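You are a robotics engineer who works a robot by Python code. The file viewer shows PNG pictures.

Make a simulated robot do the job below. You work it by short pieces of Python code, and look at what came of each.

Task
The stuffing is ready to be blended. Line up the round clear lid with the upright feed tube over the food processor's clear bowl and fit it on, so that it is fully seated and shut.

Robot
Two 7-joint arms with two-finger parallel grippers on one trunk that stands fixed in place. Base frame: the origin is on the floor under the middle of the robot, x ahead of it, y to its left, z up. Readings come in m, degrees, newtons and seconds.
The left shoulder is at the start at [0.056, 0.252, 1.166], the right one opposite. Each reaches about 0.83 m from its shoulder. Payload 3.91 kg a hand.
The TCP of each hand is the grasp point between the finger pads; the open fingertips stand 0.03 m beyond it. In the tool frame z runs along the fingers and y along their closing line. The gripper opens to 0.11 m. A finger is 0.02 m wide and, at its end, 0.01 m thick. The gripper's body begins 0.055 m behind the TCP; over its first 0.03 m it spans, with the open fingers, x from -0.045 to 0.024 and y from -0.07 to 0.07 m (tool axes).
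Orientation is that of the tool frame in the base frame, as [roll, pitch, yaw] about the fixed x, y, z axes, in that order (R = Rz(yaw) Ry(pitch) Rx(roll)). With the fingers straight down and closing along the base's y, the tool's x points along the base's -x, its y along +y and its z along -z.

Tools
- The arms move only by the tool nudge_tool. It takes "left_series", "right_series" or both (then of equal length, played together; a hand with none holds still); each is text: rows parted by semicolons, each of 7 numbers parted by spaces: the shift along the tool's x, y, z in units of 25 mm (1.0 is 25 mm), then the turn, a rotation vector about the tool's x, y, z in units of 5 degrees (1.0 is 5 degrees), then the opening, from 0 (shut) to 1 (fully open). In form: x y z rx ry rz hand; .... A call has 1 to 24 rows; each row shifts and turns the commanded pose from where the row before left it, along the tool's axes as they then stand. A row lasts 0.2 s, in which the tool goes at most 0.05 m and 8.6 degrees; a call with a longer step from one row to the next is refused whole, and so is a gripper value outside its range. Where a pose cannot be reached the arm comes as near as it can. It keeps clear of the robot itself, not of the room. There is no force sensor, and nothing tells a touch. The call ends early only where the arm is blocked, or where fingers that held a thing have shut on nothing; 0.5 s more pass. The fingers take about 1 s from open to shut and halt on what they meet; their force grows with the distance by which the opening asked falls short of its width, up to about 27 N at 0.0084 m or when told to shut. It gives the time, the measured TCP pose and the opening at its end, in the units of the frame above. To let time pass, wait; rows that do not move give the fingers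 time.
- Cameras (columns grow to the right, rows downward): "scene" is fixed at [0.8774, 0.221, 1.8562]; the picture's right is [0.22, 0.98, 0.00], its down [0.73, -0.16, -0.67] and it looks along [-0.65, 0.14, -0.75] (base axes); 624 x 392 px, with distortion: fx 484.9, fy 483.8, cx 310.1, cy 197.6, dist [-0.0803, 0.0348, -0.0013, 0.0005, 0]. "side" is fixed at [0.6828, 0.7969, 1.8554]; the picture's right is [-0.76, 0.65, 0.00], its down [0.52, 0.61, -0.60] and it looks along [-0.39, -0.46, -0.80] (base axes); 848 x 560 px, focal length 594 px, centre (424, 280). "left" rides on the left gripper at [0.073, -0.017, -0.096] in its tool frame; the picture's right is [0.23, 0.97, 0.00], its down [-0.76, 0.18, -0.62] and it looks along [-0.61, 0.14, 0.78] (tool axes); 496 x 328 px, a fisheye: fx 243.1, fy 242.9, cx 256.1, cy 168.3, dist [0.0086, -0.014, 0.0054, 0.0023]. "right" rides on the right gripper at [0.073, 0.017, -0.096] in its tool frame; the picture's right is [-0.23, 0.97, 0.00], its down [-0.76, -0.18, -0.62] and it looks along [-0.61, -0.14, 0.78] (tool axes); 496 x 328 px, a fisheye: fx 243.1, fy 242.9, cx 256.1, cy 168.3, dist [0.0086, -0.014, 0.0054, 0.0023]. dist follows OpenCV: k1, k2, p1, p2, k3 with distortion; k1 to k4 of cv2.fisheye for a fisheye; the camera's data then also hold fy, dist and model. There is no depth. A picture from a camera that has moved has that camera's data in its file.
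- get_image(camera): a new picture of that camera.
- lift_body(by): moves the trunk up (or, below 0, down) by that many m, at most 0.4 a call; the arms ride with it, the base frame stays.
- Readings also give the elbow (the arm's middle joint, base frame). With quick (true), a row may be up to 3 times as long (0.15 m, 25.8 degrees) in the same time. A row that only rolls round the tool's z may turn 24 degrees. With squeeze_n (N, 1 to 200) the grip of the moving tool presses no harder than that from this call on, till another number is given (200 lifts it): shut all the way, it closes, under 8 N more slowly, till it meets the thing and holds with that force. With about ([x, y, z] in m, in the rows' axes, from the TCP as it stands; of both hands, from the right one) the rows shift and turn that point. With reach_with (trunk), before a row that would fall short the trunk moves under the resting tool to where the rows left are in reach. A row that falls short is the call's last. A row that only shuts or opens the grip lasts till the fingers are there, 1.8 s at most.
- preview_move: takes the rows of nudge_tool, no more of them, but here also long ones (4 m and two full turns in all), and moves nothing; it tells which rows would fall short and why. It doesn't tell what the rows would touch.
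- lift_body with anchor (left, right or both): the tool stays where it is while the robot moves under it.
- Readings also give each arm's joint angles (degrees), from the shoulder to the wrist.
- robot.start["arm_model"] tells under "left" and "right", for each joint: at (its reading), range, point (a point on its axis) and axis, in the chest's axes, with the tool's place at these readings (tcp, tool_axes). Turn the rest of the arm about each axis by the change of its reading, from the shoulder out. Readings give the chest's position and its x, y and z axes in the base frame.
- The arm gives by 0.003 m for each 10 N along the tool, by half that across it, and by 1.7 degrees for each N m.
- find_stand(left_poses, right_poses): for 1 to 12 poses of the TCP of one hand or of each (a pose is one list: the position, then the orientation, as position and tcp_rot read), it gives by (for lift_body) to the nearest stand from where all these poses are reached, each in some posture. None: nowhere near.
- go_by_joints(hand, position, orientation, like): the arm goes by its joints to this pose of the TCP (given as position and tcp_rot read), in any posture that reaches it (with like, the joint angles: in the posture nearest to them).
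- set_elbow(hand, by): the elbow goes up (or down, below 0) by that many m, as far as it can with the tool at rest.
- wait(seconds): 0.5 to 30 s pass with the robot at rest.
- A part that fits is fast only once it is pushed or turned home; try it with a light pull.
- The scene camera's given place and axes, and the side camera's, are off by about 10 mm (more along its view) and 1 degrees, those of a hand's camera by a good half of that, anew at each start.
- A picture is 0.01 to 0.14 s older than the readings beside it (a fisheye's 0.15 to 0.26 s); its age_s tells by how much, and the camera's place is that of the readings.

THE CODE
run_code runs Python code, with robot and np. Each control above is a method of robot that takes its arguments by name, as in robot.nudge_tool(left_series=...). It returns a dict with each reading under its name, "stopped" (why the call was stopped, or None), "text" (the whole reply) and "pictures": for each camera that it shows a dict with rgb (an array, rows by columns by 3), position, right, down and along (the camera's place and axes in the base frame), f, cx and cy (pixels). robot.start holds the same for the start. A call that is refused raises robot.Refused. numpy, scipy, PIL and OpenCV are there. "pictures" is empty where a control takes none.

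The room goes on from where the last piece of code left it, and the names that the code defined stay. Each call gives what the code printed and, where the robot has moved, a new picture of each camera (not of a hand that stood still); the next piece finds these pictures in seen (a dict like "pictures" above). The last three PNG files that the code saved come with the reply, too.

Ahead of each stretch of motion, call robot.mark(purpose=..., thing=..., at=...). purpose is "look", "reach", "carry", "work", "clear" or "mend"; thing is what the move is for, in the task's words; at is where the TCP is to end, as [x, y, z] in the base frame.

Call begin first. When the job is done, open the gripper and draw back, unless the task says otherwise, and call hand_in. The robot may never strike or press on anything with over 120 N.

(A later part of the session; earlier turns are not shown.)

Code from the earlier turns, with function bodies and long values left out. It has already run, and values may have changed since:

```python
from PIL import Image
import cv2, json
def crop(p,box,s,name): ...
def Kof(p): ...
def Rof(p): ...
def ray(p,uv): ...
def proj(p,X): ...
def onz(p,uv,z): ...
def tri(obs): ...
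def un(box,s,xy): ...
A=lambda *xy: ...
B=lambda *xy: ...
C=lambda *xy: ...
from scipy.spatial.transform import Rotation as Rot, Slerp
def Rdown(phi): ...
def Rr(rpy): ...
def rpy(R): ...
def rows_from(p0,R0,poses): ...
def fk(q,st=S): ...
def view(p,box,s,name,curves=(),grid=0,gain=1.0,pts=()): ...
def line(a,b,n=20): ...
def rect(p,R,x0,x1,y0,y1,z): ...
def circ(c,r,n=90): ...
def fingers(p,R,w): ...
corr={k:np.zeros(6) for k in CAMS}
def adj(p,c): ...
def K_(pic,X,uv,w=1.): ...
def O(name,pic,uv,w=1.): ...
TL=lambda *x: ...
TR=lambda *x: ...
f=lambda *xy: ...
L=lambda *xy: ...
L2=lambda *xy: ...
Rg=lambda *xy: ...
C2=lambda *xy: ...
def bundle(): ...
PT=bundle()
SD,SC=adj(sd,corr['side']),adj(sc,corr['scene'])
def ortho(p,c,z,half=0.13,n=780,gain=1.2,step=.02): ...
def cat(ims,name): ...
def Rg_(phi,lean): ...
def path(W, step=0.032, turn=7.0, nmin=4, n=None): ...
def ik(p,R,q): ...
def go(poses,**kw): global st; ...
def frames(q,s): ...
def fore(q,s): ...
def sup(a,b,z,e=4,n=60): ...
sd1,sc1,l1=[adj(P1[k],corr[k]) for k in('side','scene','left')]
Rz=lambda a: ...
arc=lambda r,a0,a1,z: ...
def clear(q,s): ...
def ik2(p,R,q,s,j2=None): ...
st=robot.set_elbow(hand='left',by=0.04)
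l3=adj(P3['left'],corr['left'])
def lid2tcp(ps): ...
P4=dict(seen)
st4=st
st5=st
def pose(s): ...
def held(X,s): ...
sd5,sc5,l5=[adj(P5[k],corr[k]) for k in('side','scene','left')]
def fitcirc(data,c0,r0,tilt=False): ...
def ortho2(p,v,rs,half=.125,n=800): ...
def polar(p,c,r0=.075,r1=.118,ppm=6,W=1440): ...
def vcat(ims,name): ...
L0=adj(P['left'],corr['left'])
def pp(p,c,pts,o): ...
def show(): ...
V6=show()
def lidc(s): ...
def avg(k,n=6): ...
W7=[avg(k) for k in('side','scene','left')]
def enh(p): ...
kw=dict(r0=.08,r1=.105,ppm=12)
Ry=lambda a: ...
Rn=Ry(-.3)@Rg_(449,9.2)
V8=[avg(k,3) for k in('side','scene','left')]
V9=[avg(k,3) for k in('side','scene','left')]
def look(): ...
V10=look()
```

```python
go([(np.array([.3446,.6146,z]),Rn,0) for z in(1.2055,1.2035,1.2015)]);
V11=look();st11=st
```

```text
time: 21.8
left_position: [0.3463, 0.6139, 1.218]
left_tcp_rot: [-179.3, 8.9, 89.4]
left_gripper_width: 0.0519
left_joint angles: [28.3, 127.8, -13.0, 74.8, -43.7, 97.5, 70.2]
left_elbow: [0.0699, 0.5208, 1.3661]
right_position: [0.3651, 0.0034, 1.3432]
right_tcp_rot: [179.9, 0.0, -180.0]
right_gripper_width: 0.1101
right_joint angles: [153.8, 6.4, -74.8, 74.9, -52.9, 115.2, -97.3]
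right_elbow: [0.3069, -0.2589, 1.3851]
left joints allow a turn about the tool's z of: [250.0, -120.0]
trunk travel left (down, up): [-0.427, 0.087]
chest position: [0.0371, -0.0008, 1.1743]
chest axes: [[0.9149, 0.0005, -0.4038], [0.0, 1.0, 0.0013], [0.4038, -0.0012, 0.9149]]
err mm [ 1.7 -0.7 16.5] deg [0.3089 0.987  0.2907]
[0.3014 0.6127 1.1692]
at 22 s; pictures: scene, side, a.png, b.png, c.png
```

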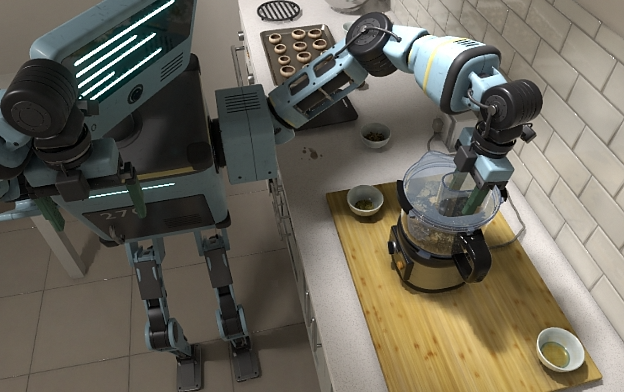

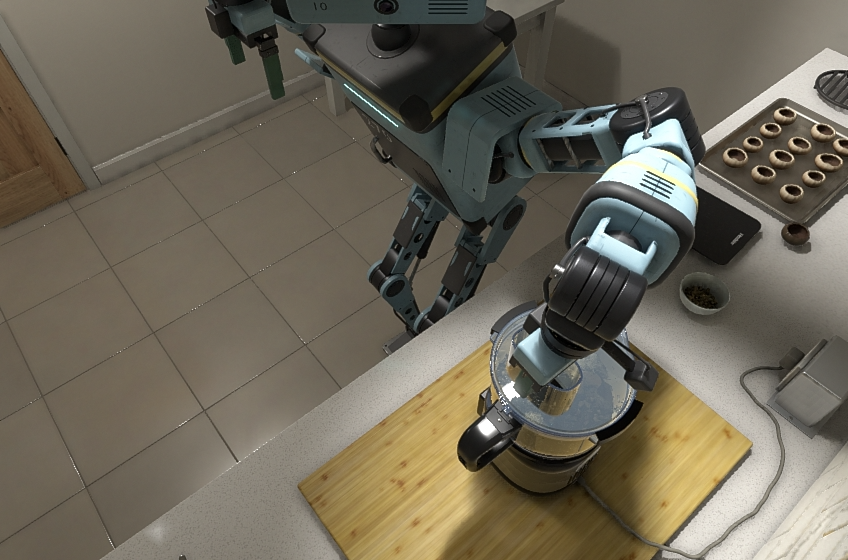

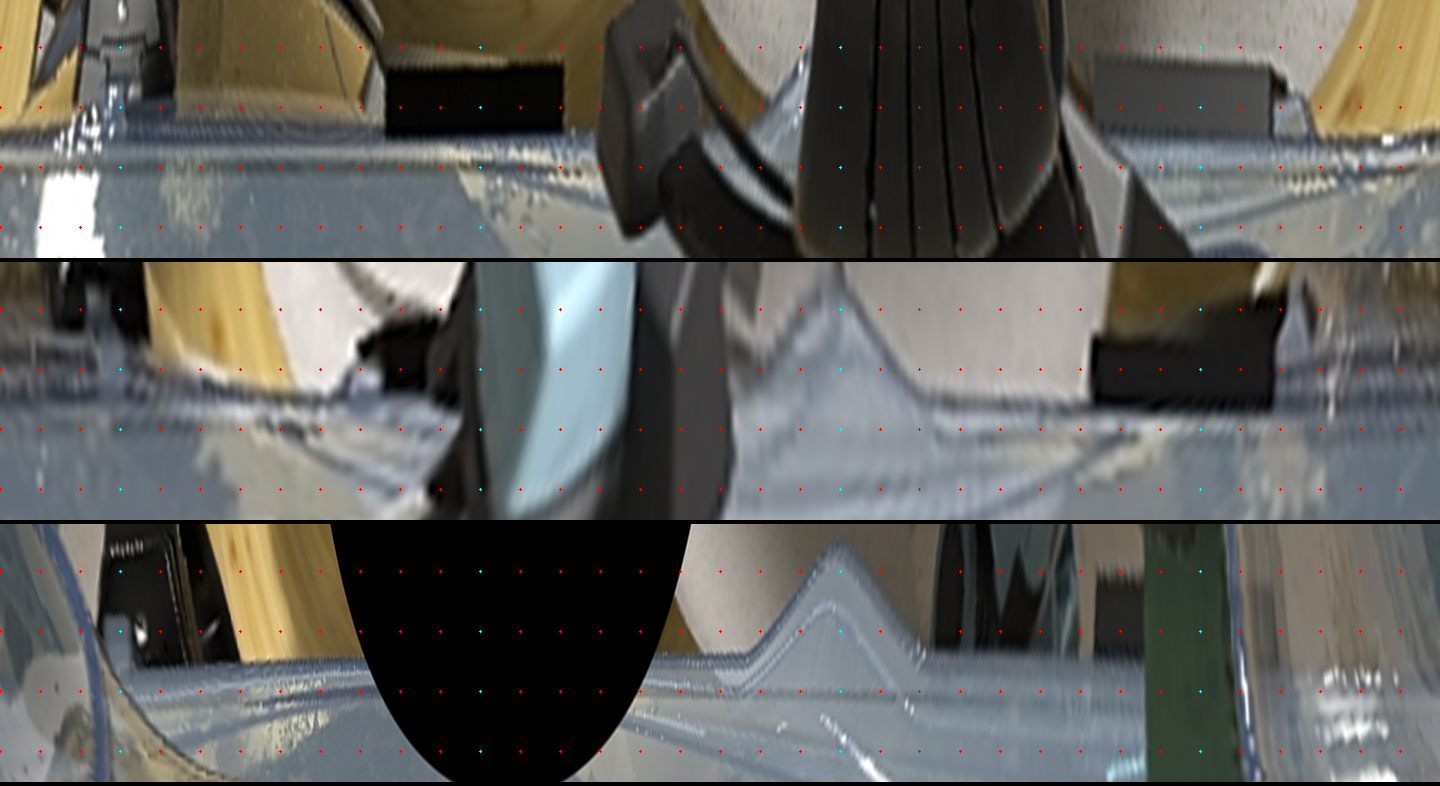

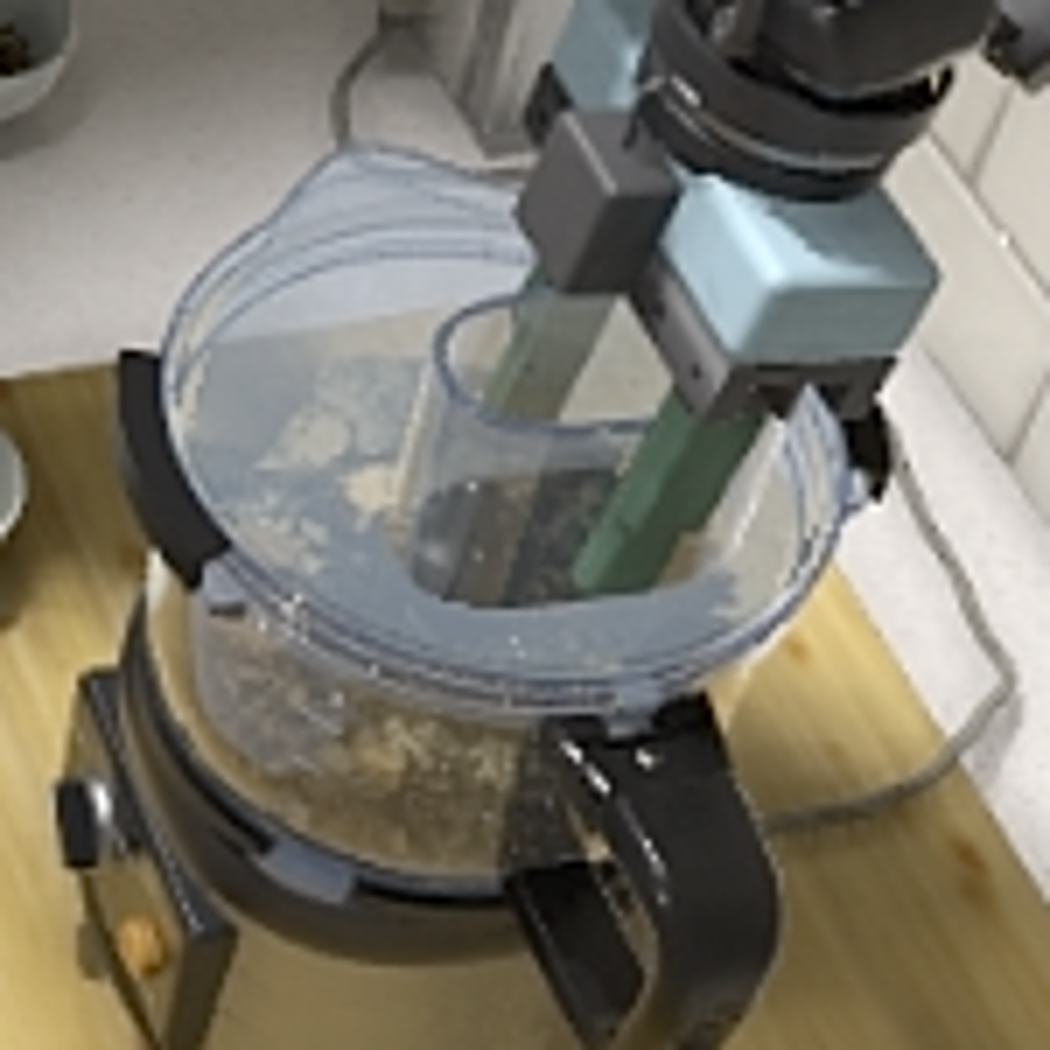

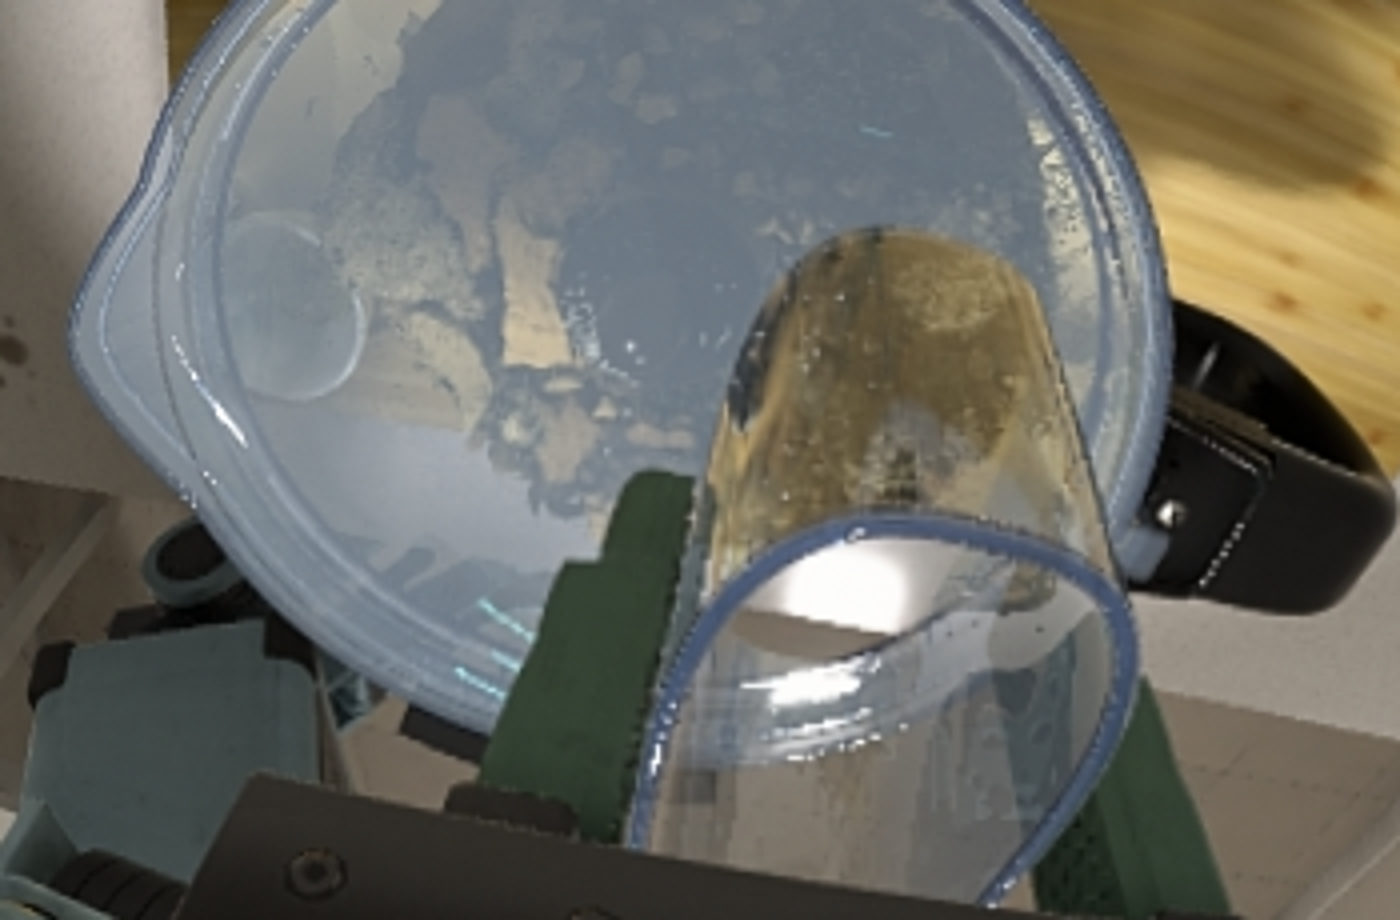

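```python
def flow(a,b,uv,r=5):
    ga,gb=[cv2.cvtColor(x['rgb'],cv2.COLOR_RGB2GRAY) for x in(a,b)]
    p,s,e=cv2.calcOpticalFlowPyrLK(ga,gb,np.float32(uv).reshape(-1,1,2),None,winSize=(2*r+1,2*r+1),maxLevel=0,criteria=(3,50,.001));return p.reshape(-1,2)-uv
def lp(r,a,dz=0): return np.array([.3002+r*np.cos(np.radians(a)),.6135+r*np.sin(np.radians(a)),1.1705+dz])
F={'clip-y -x':lp(.107,245),'clip-y +x':lp(.107,289),'clip+y +x':lp(.107,66),'clip+y -x':lp(.107,110),'spout':lp(.113,180),'tab':lp(.1,0),'tube-y':np.array([.345,.567,1.2405]),'tube+y':np.array([.35,.66,1.2405]),'dot':PT['dot'],'orange':PT['orange']}
for n,X in F.items():
    print(n,[ (np.round(proj(V10[i],X)[0]),np.round(flow(V9[i],V10[i],proj(V10[i],X),4)[0],2),np.round(flow(V10[i],V11[i],proj(V10[i],X),4)[0],2)) for i in(0,1)])
X=lp(0,0)
for i in(0,1): print([np.round(proj(V10[i],X+d*.001)[0]-proj(V10[i],X)[0],2) for d in np.eye(3)])
def ana(a,b):
    q=dict(a);ga,gb=[cv2.cvtColor(x['rgb'],cv2.COLOR_RGB2GRAY) for x in(a,b)];q['rgb']=np.dstack([ga,gb,gb]);return q
view(ana(V10[0],V11[0]),(470,290,660,460),7,'a.png',gain=1.3);view(ana(V10[1],V11[1]),(390,140,520,250),10,'b.png',gain=1.3)
r1=[view(p,(480,298,535,353),9,None,gain=1.5) for p in (SD,V6[0],V10[0])];r2=[view(p,(590,393,645,448),9,None,gain=1.5) for p in (SD,V6[0],V10[0])]
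Image.fromarray(np.vstack([np.hstack([np.array(i) for i in r]) for r in(r1,r2)])).save('c.png')
```

```text
clip-y -x [(array([533., 301.]), array([-0.11, -0.07]), array([ 0.21, -0.7 ])), (array([396., 180.]), array([ 0.12, -0.01]), array([ 0.15, -0.52]))]
clip-y +x [(array([490., 330.]), array([-0.02,  0.06]), array([ 0.68, -0.39])), (array([408., 211.]), array([-0.04,  0.01]), array([-0.11, -0.48]))]
clip+y +x [(array([599., 441.]), array([-0.17,  0.18]), array([ 0.24, -0.15])), (array([507., 197.]), array([-0.04,  0.1 ]), array([-0.09, -0.17]))]
clip+y -x [(array([642., 403.]), array([-0.1 , -0.02]), array([ 0.37, -0.19])), (array([489., 168.]), array([0.13, 0.68]), array([-0.81,  1.18]))]
spout [(array([618., 319.]), array([-0.76,  1.07]), array([-2.38,  0.29])), (array([429., 151.]), array([-0.07, -0.19]), array([-0.1 , -0.34]))]
tab [(array([508., 411.]), array([ 0.2 , -0.17]), array([0.12, 0.43])), (array([473., 228.]), array([-0.15,  0.17]), array([-0.34,  0.02]))]
tube-y [(array([519., 332.]), array([ 0., -0.]), array([-0.11,  0.4 ])), (array([445., 184.]), array([-0.07,  0.13]), array([-0.04, -0.17]))]
tube+y [(array([574., 388.]), array([ 0.08, -0.01]), array([-0.14,  0.37])), (array([494., 177.]), array([-0.93,  1.09]), array([0.36, 0.67]))]
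dot [(array([499., 420.]), array([-0.04, -0.02]), array([ 0.13, -0.22])), (array([472., 237.]), array([-0.02, -0.01]), array([-0.12,  0.  ]))]
orange [(array([485., 393.]), array([-0.  , -0.03]), array([-0.01, -0.01])), (array([399., 265.]), array([0.01, 0.01]), array([-0.01, -0.01]))]
[array([-0.52,  0.43]), array([0.57, 0.52]), array([ 0.14, -0.38])]
[array([0.2 , 0.36]), array([ 0.48, -0.08]), array([ 0.1 , -0.35])]
at 22 s; pictures: a.png, b.png, c.png
```

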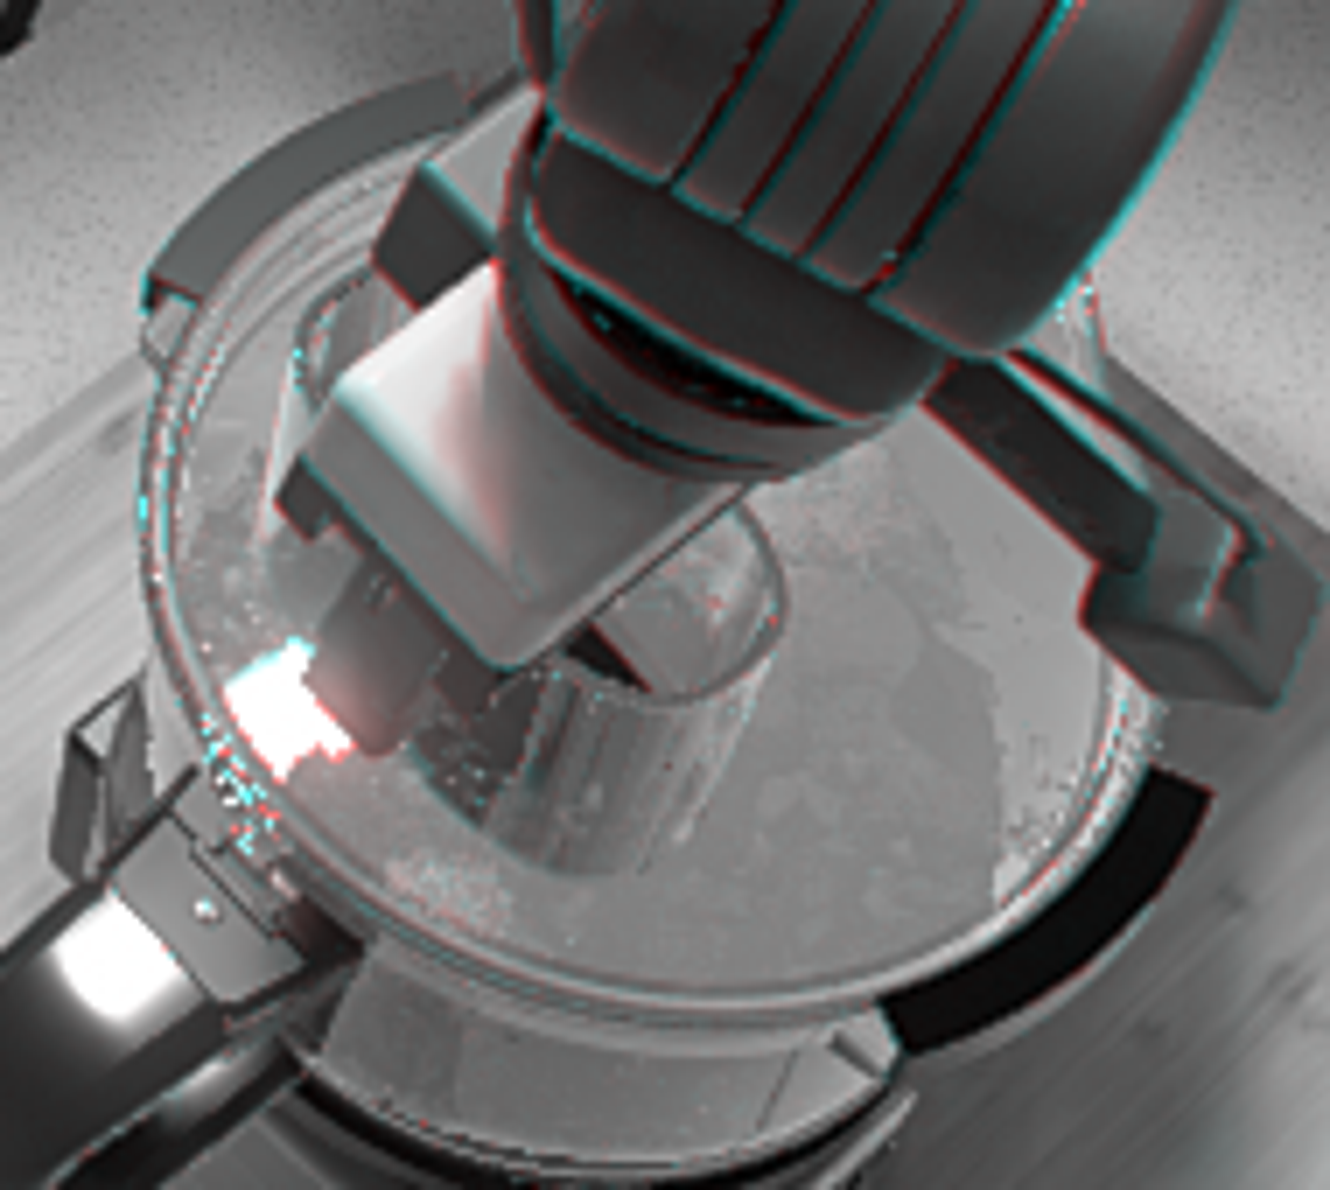

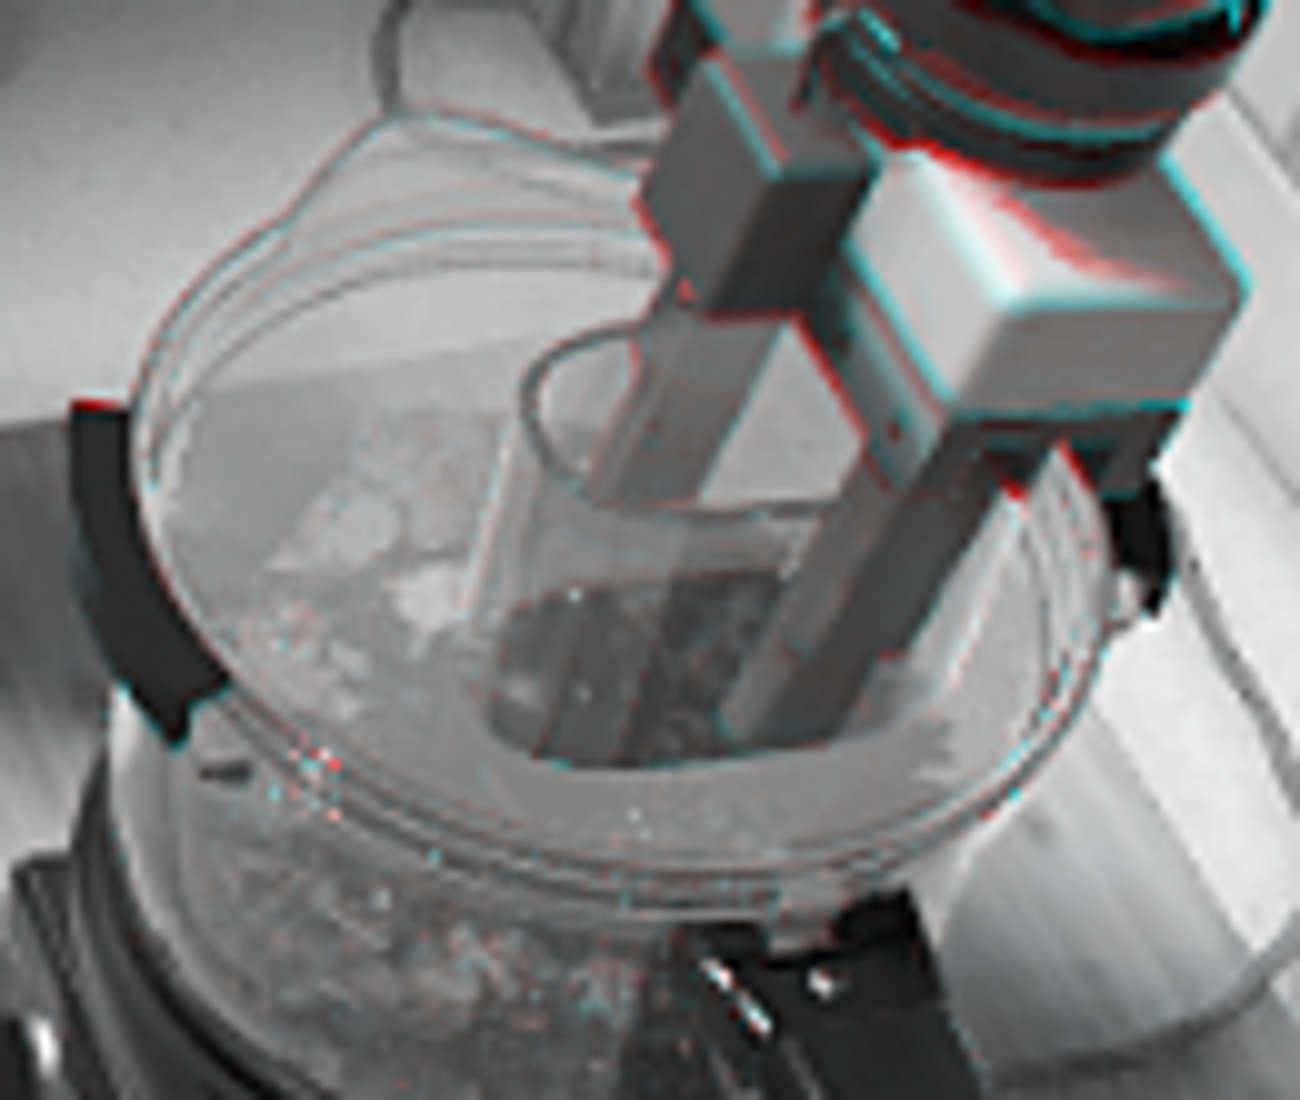

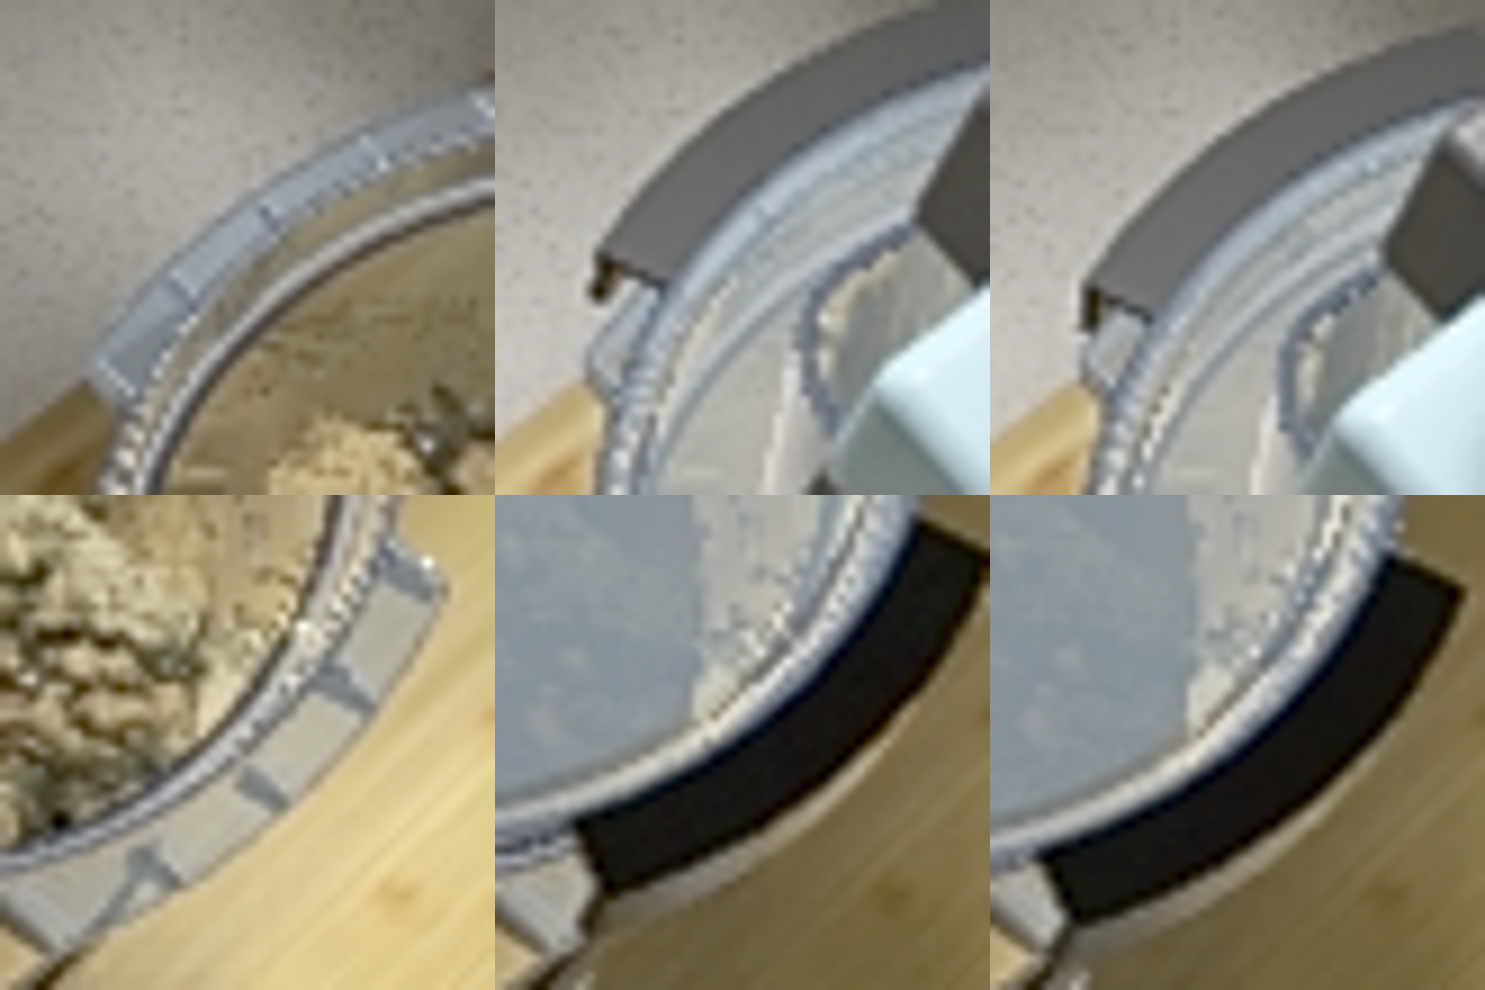

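```python
def at(p,X,h,s,gain=1.5):
    u=np.round(proj(p,X)[0]).astype(int);return view(p,(u[0]-h,u[1]-h,u[0]+h,u[1]+h),s,None,gain=gain)
def grid(rows,name): Image.fromarray(np.vstack([np.hstack([np.array(i) for i in r]) for r in rows])).save(name)
X=[.401,.612,1.158]
grid([[at(p,X,20,10) for p in(SD,sd5,V6[0],V10[0])],[at(p,X,20,10,2) for p in(SC,sc5,V6[1],V10[1])],[at(p,X,25,8,2) for p in(l5,V6[2],V8[2],V10[2])]],'a.png')
sd4,sc4,l4=[adj(P4[k],corr[k]) for k in('side','scene','left')]
Xt=[.44,.547,.94]
grid([[at(SD,Xt,16,14),at(l1,Xt,16,14),at(l3,Xt,16,14)],[at(L0,Xt,16,14),at(l4,held([Xt],st4),16,14),at(sc5,held([Xt],st5),16,14)]],'b.png')
grid([[at(SC,[.582,.648,.938],16,14),at(sc4,held([[.582,.648,.938]],st4),16,14),at(sc5,held([[.50,.45,.938]],st5),16,14)],[at(SD,[.582,.452,.938],16,14),at(sd4,held([[.582,.452,.938]],st4),16,14),at(sd5,held([[.502,.648,.938]],st5),16,14)]],'c.png')
```

```text
at 22 s; pictures: a.png, b.png, c.png
```

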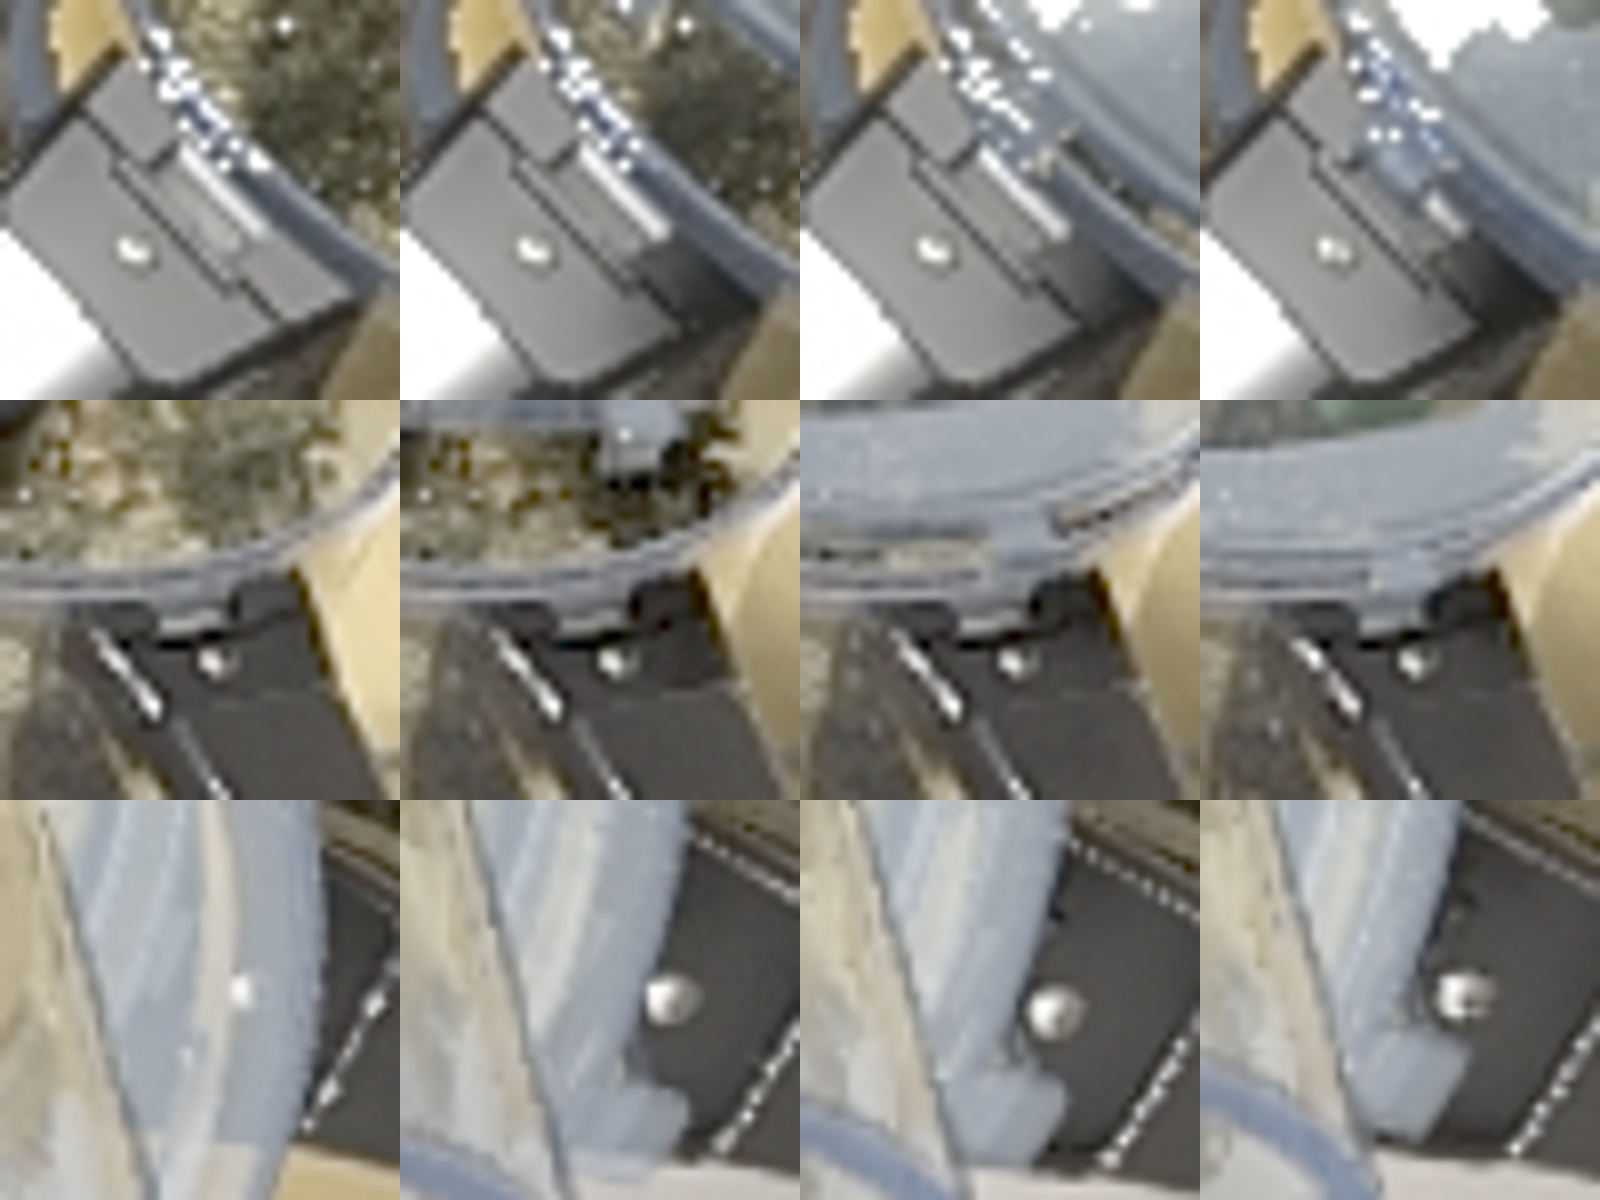

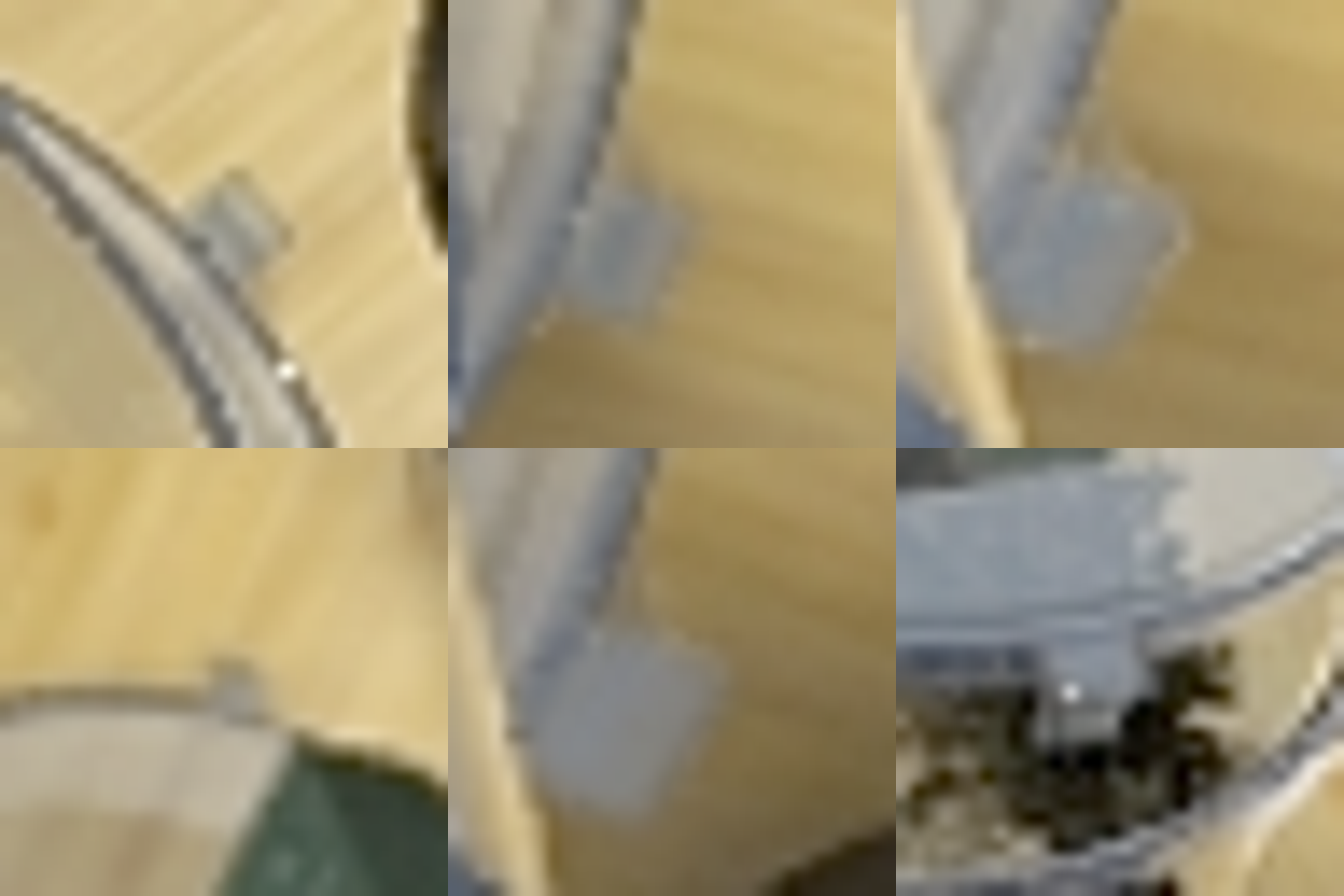

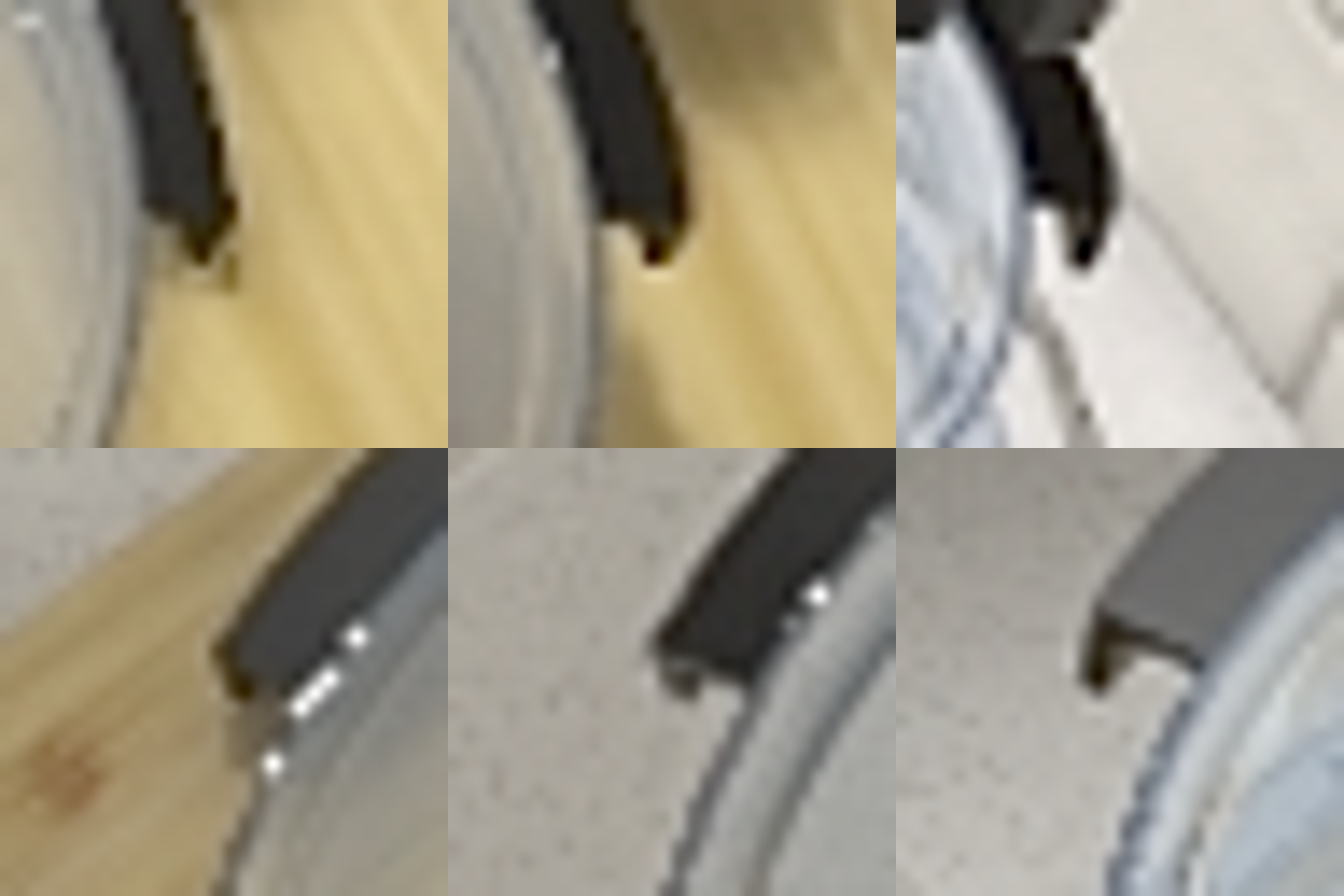

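```python
robot.mark(purpose='work',thing='clear lid: check it with a light pull',at=[.345,.614,1.2205])
go([(np.array([.3448,.6142,z]),Rn,0) for z in(1.207,1.213,1.218,1.2205)]);
V12=look();st12=st
```

```text
time: 22.9
left_position: [0.346, 0.6151, 1.2207]
left_tcp_rot: [179.9, 9.3, 89.1]
left_gripper_width: 0.0517
left_joint angles: [29.3, 127.8, -13.1, 74.8, -43.3, 97.5, 69.9]
left_elbow: [0.0665, 0.522, 1.3659]
right_position: [0.3657, 0.0044, 1.3442]
right_tcp_rot: [180.0, 0.1, -180.0]
right_gripper_width: 0.1101
right_joint angles: [153.9, 6.3, -74.8, 74.8, -52.9, 115.3, -97.4]
right_elbow: [0.3054, -0.2608, 1.389]
left joints allow a turn about the tool's z of: [250.0, -120.0]
trunk travel left (down, up): [-0.427, 0.087]
chest position: [0.0382, -0.0003, 1.174]
chest axes: [[0.9145, 0.0, -0.4045], [0.0, 1.0, -0.0001], [0.4045, 0.0001, 0.9145]]
err mm [1.2 0.9 0.2] deg [-0.1019  0.203   0.1158]
[0.3018 0.6137 1.1713]
at 23 s; pictures: scene, left, side, a.png, b.png, c.png
```

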